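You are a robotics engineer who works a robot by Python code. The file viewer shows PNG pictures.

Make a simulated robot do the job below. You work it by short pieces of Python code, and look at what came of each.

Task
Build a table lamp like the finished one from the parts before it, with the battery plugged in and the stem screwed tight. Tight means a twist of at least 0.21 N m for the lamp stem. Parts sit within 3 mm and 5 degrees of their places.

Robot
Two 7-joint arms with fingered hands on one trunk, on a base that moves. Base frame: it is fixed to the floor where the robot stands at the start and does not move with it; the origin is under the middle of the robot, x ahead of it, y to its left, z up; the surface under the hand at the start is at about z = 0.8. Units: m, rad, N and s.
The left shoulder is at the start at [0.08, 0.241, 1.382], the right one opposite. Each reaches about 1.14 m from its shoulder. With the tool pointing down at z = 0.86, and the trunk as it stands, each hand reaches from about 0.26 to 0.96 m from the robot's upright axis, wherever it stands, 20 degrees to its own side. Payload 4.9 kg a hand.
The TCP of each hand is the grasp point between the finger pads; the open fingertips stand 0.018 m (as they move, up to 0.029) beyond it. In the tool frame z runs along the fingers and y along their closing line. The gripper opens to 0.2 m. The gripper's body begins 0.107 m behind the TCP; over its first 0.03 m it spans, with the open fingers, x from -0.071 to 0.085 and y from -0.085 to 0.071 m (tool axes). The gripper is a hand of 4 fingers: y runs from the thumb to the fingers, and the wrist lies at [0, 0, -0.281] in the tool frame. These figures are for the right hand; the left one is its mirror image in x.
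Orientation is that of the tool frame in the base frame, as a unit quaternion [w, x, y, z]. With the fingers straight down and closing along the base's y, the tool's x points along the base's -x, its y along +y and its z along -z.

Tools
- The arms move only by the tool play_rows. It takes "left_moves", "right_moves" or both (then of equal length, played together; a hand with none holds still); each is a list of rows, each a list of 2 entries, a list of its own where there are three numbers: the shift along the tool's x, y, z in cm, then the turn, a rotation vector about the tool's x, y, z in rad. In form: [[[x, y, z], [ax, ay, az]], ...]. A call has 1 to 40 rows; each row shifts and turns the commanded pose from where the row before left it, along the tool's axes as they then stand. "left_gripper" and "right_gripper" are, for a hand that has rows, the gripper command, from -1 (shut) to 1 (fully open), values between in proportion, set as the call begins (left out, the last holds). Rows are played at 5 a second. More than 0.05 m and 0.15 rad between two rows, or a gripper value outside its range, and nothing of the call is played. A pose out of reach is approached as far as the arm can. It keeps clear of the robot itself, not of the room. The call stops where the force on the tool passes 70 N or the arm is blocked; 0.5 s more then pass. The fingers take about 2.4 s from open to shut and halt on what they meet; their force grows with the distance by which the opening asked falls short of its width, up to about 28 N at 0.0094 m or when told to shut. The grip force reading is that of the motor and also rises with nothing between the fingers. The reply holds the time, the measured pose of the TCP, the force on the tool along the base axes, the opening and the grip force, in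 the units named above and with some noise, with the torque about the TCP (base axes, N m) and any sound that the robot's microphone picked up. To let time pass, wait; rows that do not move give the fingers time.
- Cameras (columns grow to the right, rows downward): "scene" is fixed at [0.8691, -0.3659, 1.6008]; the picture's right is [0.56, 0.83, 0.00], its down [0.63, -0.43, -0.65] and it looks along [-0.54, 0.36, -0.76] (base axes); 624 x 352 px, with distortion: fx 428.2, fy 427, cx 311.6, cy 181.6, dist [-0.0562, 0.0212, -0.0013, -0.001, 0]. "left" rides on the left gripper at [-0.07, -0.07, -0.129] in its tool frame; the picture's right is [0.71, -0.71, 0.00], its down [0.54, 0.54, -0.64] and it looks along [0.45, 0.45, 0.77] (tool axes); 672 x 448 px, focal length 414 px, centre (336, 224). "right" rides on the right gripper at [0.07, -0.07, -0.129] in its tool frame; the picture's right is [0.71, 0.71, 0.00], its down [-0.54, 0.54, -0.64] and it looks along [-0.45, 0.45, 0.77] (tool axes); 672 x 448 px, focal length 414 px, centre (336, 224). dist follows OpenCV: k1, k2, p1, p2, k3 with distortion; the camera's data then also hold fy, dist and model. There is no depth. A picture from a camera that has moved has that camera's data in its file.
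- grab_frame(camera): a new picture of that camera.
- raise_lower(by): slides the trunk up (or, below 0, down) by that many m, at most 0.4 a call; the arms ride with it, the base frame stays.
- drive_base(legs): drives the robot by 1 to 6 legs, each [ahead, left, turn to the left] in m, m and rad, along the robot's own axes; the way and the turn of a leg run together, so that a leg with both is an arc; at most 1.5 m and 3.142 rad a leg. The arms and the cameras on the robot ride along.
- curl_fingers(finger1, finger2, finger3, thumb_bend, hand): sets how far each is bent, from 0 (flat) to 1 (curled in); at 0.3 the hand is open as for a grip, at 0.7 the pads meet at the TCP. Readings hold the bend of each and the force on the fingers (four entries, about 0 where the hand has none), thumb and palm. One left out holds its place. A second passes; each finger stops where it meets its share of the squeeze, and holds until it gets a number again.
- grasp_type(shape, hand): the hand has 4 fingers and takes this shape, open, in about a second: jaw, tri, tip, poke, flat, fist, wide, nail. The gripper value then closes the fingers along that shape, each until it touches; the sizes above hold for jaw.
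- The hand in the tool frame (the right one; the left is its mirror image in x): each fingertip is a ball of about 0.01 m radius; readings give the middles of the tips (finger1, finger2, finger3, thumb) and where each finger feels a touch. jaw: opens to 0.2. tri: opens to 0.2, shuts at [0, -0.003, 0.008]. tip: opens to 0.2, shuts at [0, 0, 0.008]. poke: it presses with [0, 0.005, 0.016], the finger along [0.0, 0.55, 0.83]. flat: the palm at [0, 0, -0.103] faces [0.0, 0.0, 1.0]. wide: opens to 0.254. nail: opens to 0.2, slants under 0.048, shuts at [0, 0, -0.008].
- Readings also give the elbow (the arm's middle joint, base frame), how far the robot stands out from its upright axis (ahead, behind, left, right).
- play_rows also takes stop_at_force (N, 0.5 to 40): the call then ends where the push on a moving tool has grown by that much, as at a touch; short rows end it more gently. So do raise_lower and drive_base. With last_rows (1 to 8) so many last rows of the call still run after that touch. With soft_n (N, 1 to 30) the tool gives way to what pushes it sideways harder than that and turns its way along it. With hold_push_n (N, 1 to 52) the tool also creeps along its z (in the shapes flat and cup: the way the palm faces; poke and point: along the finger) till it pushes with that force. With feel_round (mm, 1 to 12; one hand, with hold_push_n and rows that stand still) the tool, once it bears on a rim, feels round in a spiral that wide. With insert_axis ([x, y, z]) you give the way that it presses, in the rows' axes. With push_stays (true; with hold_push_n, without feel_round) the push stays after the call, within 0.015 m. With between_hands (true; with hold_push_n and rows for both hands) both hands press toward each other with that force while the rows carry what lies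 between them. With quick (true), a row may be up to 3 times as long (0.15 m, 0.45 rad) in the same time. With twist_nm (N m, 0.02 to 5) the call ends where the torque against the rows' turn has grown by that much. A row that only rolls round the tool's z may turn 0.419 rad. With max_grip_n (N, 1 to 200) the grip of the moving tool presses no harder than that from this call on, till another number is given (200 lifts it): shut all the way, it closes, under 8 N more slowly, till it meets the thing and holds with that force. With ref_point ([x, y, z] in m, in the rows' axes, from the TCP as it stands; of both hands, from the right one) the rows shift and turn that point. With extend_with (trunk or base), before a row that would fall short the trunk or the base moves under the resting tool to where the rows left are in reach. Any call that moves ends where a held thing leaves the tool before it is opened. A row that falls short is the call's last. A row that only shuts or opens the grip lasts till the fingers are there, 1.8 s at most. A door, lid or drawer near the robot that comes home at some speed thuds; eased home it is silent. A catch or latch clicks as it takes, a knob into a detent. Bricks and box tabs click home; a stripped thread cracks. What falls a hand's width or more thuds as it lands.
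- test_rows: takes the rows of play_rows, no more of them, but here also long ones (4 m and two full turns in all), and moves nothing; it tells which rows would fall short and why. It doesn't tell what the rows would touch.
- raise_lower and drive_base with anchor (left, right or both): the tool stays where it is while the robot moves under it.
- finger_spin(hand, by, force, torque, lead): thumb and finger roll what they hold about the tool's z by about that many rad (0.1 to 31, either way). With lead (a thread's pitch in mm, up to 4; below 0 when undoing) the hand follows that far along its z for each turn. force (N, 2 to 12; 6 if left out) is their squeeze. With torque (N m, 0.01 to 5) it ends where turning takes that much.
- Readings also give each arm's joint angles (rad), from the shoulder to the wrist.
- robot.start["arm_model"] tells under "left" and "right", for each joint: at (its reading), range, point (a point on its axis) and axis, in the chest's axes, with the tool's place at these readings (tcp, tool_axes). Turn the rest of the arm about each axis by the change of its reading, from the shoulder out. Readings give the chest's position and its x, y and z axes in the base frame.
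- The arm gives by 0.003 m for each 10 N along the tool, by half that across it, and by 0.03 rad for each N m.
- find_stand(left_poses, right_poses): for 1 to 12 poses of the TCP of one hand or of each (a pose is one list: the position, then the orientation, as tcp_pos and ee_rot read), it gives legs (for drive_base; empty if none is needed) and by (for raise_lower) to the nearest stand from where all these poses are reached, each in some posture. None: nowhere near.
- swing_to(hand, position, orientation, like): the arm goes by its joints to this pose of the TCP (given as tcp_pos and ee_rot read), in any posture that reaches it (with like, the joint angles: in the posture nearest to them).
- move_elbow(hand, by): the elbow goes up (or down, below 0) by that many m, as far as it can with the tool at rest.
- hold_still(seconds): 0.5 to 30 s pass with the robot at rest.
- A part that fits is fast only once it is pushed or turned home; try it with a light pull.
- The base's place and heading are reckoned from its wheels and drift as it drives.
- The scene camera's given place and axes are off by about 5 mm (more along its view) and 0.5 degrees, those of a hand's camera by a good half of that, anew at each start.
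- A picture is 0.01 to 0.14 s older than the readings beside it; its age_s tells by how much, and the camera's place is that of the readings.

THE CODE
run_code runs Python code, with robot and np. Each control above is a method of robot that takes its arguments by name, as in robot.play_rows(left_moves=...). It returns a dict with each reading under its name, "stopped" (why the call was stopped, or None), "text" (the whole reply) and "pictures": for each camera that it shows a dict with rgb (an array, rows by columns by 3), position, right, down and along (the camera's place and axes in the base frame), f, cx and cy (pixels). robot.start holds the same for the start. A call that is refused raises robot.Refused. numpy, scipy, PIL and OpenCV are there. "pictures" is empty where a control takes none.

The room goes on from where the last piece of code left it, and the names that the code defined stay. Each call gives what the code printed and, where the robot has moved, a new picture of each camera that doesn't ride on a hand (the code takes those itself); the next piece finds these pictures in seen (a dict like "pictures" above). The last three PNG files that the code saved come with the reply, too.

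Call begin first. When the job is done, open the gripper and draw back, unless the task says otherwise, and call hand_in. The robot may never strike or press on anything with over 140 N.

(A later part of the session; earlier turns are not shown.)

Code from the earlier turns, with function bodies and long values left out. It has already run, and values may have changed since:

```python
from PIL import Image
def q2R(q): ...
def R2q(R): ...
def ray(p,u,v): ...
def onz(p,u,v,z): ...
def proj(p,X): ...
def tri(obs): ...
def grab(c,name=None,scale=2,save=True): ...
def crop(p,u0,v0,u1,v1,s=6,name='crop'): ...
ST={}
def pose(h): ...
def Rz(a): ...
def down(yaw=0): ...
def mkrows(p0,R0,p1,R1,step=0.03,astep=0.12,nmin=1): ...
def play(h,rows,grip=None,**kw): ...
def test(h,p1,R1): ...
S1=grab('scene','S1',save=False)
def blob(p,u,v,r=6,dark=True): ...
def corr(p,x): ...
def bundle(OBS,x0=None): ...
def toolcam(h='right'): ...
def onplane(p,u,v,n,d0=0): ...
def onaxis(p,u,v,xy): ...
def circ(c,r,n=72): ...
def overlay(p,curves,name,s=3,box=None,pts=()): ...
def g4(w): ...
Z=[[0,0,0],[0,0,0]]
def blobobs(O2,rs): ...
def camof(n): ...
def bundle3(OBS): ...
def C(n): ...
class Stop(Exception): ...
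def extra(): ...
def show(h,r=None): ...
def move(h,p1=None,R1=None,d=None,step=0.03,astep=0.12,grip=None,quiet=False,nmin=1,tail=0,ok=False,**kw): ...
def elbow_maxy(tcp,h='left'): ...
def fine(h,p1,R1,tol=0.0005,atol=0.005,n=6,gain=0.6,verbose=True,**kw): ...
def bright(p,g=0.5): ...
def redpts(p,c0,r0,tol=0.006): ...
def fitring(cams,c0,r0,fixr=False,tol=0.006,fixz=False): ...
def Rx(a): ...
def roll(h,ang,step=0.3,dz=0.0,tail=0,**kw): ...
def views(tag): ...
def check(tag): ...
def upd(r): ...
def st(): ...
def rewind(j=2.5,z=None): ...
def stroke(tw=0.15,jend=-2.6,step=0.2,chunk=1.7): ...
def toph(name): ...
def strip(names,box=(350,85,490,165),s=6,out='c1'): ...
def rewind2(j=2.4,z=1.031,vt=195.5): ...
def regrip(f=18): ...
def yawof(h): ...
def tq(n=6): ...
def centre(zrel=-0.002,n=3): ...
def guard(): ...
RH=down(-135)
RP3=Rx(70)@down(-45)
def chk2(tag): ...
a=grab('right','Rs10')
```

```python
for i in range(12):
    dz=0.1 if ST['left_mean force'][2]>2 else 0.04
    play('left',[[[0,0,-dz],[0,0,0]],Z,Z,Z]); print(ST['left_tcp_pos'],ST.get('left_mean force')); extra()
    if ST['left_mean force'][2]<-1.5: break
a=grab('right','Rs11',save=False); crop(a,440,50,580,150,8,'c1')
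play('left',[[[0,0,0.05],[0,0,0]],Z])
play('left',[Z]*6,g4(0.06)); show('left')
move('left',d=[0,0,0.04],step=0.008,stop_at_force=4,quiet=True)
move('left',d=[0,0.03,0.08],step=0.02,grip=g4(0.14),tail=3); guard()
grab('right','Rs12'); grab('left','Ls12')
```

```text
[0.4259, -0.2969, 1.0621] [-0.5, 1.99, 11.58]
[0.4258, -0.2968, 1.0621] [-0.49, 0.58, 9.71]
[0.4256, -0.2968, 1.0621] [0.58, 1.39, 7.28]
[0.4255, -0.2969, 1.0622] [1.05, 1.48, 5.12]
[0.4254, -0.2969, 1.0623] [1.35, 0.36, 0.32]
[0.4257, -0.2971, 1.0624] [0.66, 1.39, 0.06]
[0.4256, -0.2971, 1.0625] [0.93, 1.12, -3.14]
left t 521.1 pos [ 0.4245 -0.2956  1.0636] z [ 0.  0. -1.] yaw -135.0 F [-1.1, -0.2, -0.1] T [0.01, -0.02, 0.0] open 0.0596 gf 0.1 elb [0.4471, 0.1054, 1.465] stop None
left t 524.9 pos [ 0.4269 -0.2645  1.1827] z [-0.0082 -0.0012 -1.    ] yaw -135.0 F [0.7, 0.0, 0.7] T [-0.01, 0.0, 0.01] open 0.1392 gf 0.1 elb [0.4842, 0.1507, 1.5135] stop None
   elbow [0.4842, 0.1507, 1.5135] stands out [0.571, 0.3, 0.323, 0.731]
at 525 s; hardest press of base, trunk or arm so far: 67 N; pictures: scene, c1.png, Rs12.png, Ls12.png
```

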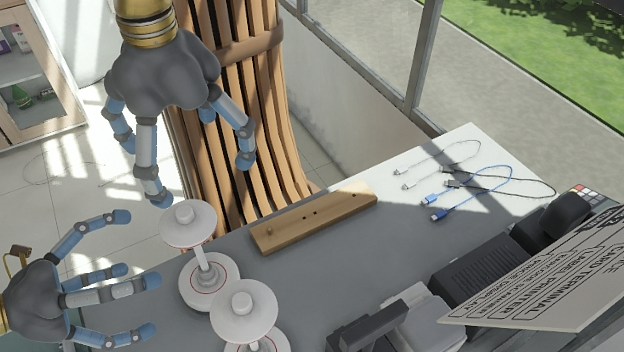

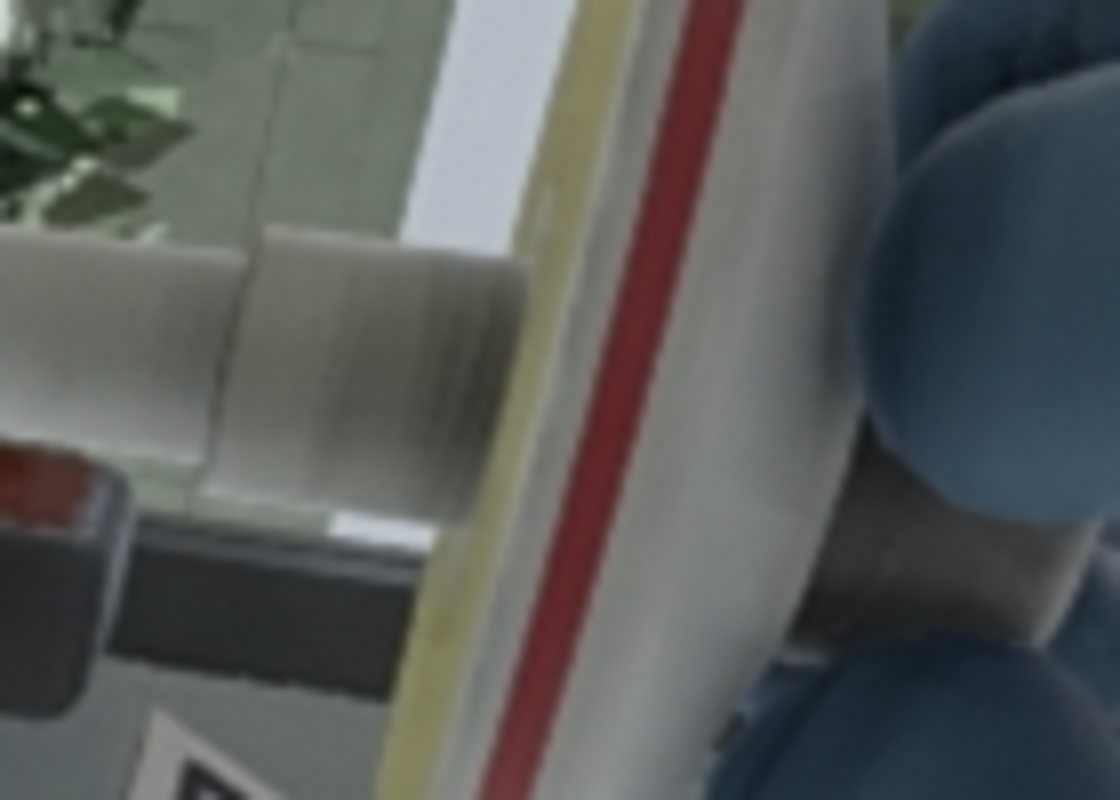

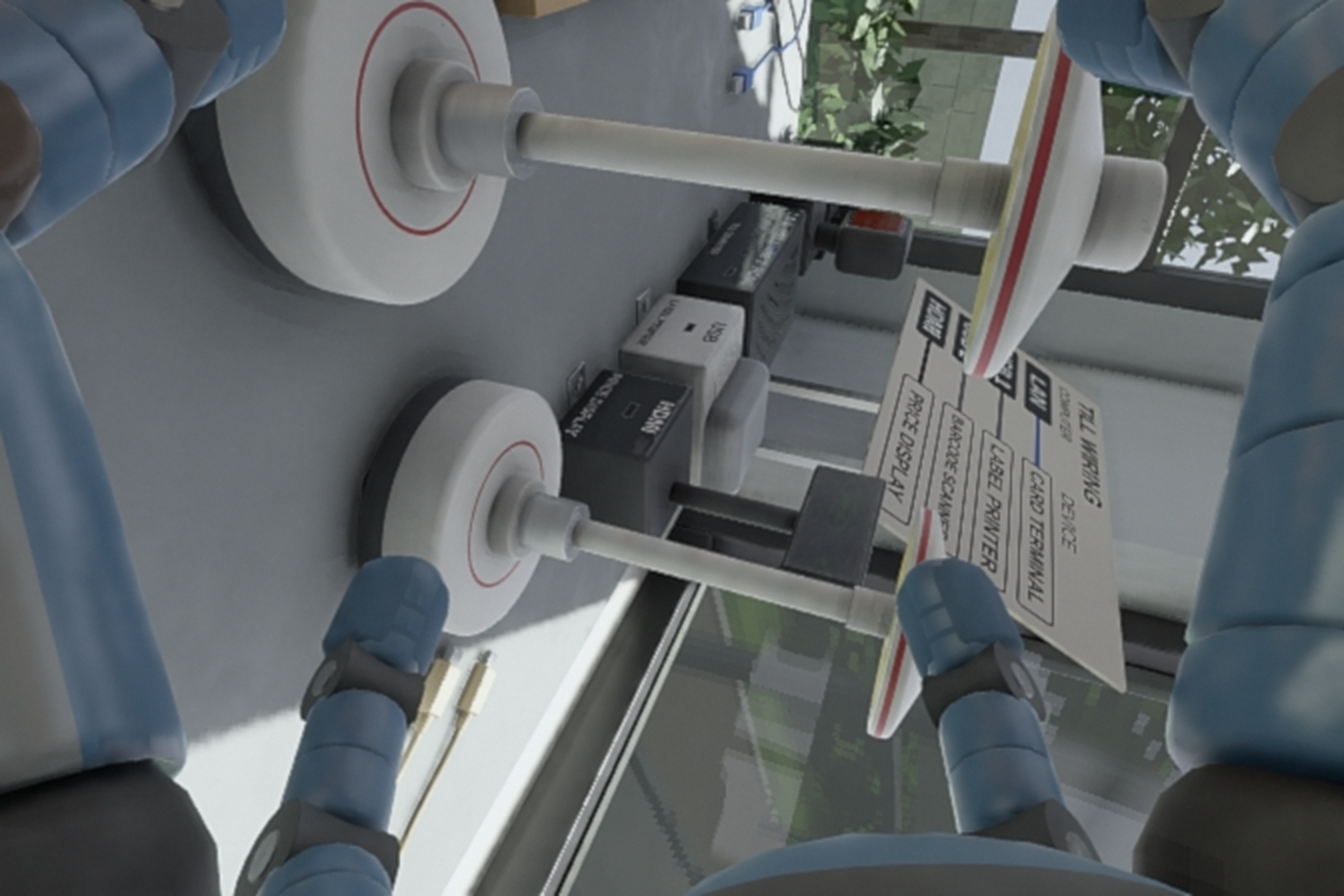

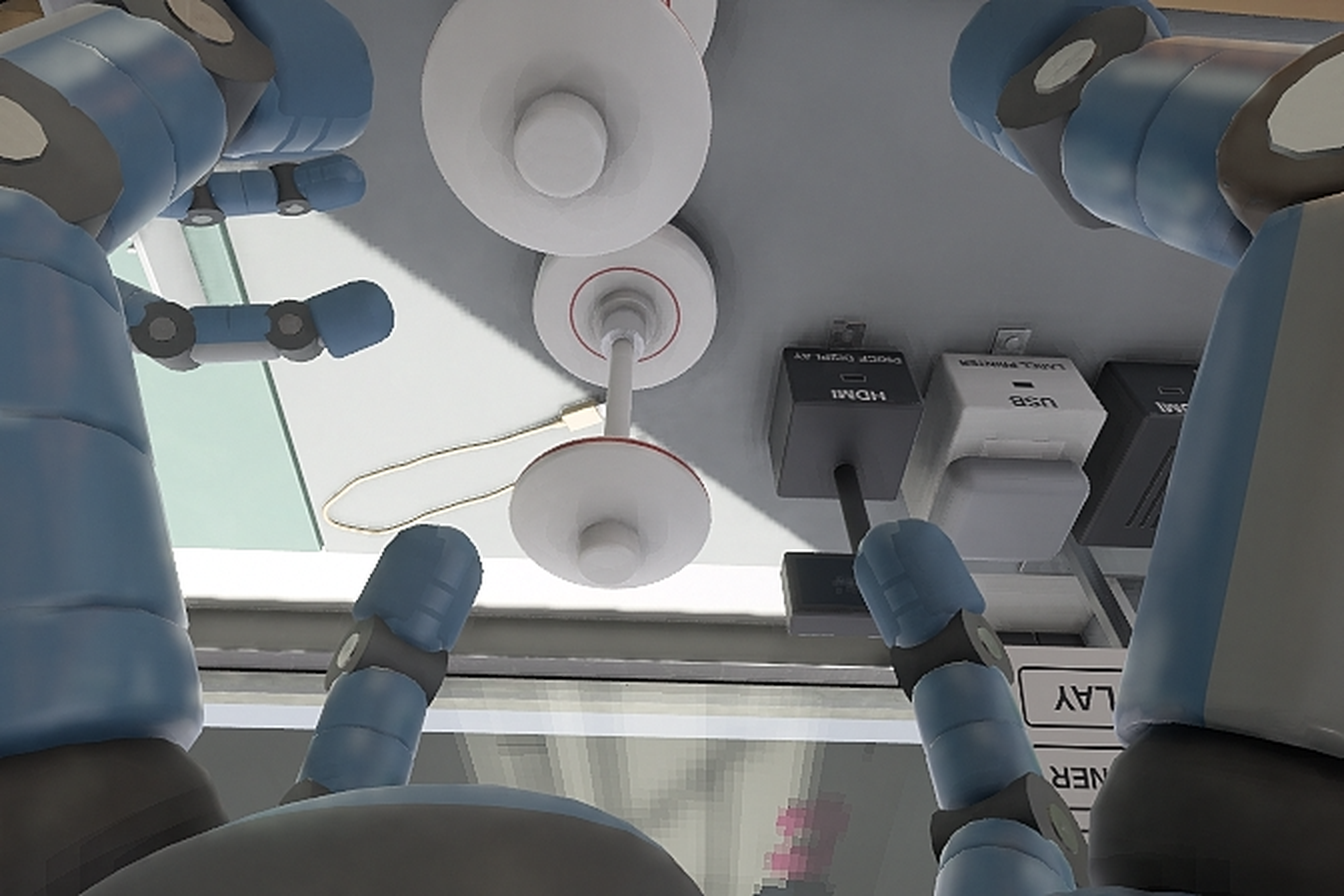

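```python
print('my band',fitring([C('Rs12')],[0.4245,-0.298,1.029],0.048,fixr=True,tol=0.5)[0] if False else '')
print('my knob top',tri([(C('Ls12'),561/2,150/2),(C('Rs12'),1152/2,217/2)]))
print('model knob top',tri([(C('Ls12'),609/2,560/2),(C('R0'),855/2,473/2),(C('Lfin'),722/2,770/2),(C('R1'),473/2,786/2)]))
print(elbow_maxy([0.46,-0.12,1.28]))
move('left',[0.46,-0.12,1.28],RH,step=0.025,grip=1.0,tail=2); guard()
move('right',[0.41,-0.455,1.03],RP3,step=0.015,quiet=True)
move('right',[0.39,-0.51,1.15],Rx(35)@down(-45),step=0.02,astep=0.07,grip=1.0,tail=2); print(ST['stands out'])
upd(robot.hold_still(seconds=2)); print(ST['text'][-420:])
s=grab('scene','Sfin',scale=2)
d=np.abs(s['rgb'].astype(int)-S1['rgb'].astype(int)).max(2); Image.fromarray(np.clip(d*3,0,255).astype(np.uint8)).resize((1248,704)).save('c1.png')
```

```text
my band 
my knob top (array([ 0.4236, -0.2982,  1.0594]), [array([-0.9,  2.4]), array([-0.3, -2.9])])
model knob top (array([ 0.6104, -0.2924,  1.0574]), [array([1.1, 2.4]), array([ 1.8, -2.4]), array([-0. , -0.5]), array([-0.8, -0.8])])
0.29216562557788106
left t 527.3 pos [ 0.4557 -0.1227  1.2793] z [ 0.0022  0.0052 -1.    ] yaw -135.0 F [0.5, 0.9, 0.1] T [-0.01, 0.02, 0.03] open 0.1995 gf 0.1 elb [0.5076, 0.2907, 1.5588] stop None
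   elbow [0.5076, 0.2907, 1.5588] stands out [0.592, 0.3, 0.357, 0.731]
right t 531.1 pos [ 0.3899 -0.5126  1.1506] z [ 0.0021  0.5732 -0.8194] yaw -39.3 F [0.0, -0.3, 0.0] T [0.0, 0.02, 0.0] open 0.1986 gf 0.1 elb [0.0106, -0.6659, 1.5599] stop None
[0.591, 0.3, 0.358, 0.764]
es: [1.817, 1.332, -2.056, 1.782, 1.868, -1.185, -0.953]
right_elbow: [0.0106, -0.6659, 1.5599]
trunk travel left (down, up): [-0.703, 0.137]
robot x, y, heading: [-0.0024, -0.0045, -0.004]
stands out: [0.592, 0.3, 0.358, 0.764]
chest position: [0.0049, -0.0042, 1.6843]
chest axes: [[1.0, -0.0025, -0.0031], [0.0025, 1.0, 0.0027], [0.0031, -0.0027, 1.0]]
hardest press of base, trunk or arm so far: 67 N
stops so far: 1
at 533 s; hardest press of base, trunk or arm so far: 67 N; pictures: scene, Sfin.png, c1.png
```

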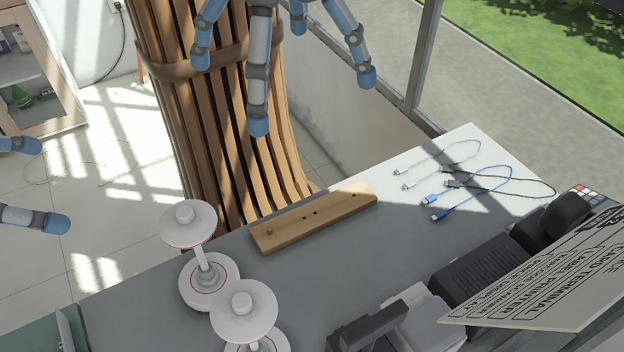

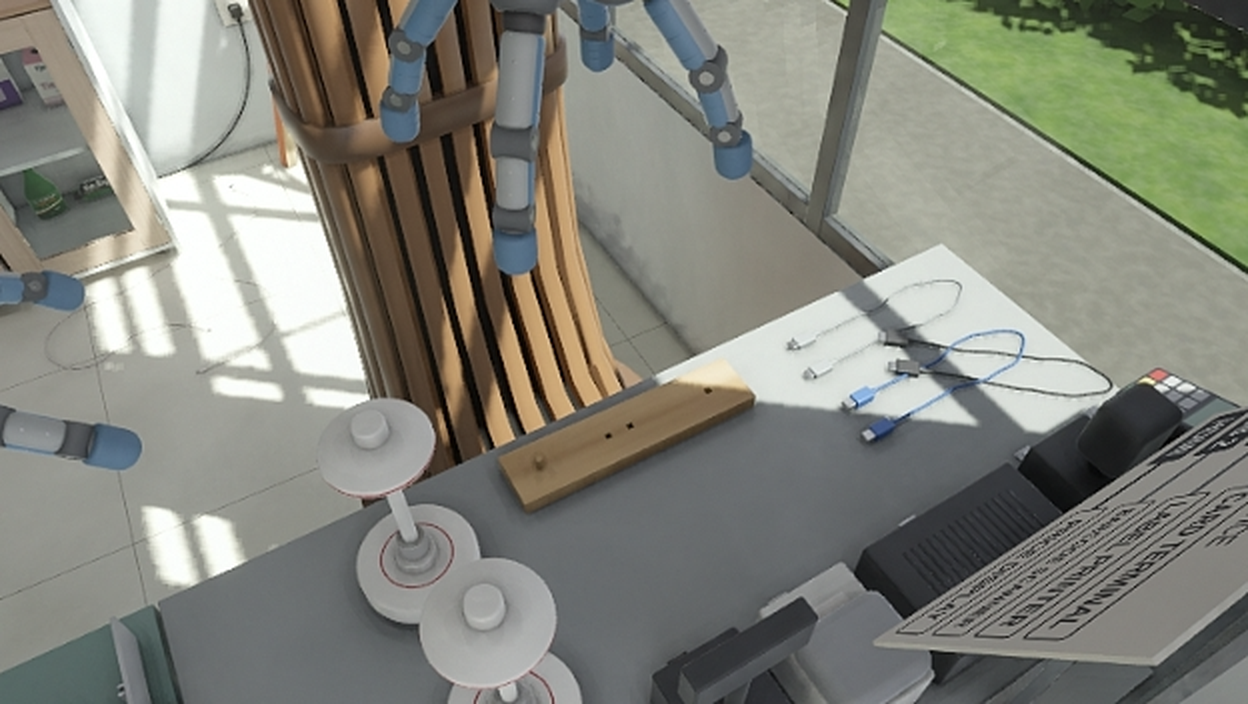

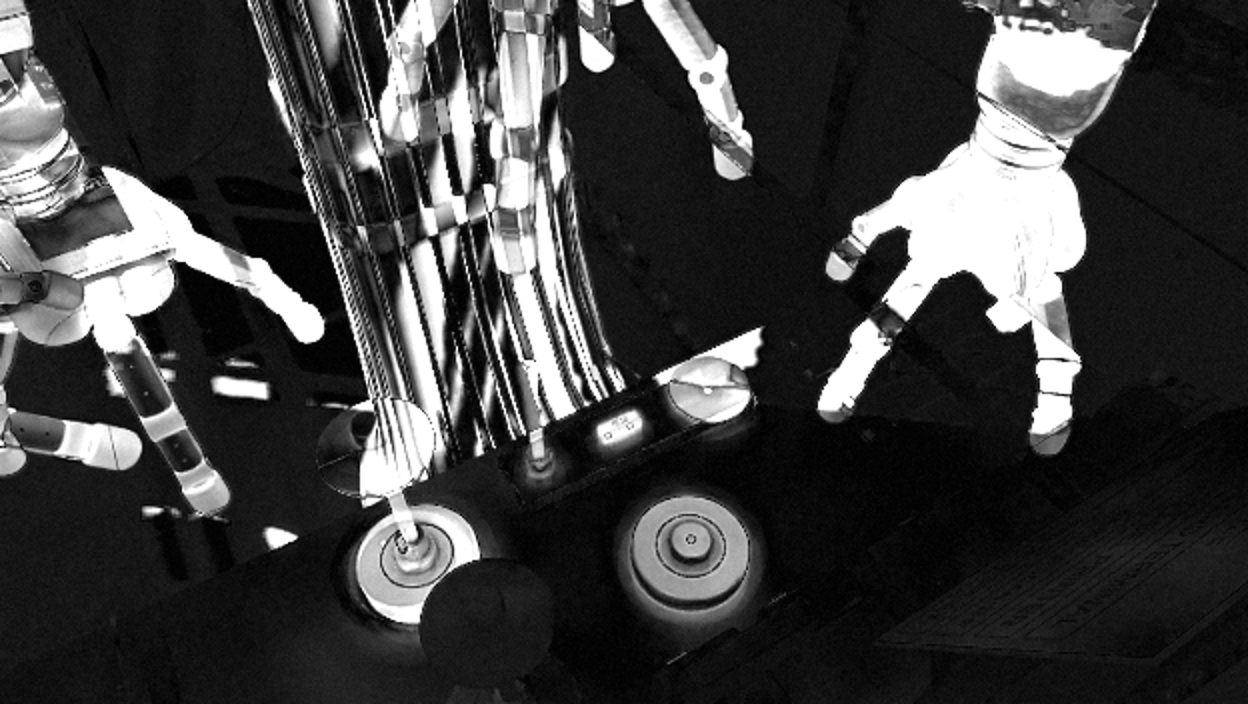

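Request:
hand_in()

```text
Handed in.
```

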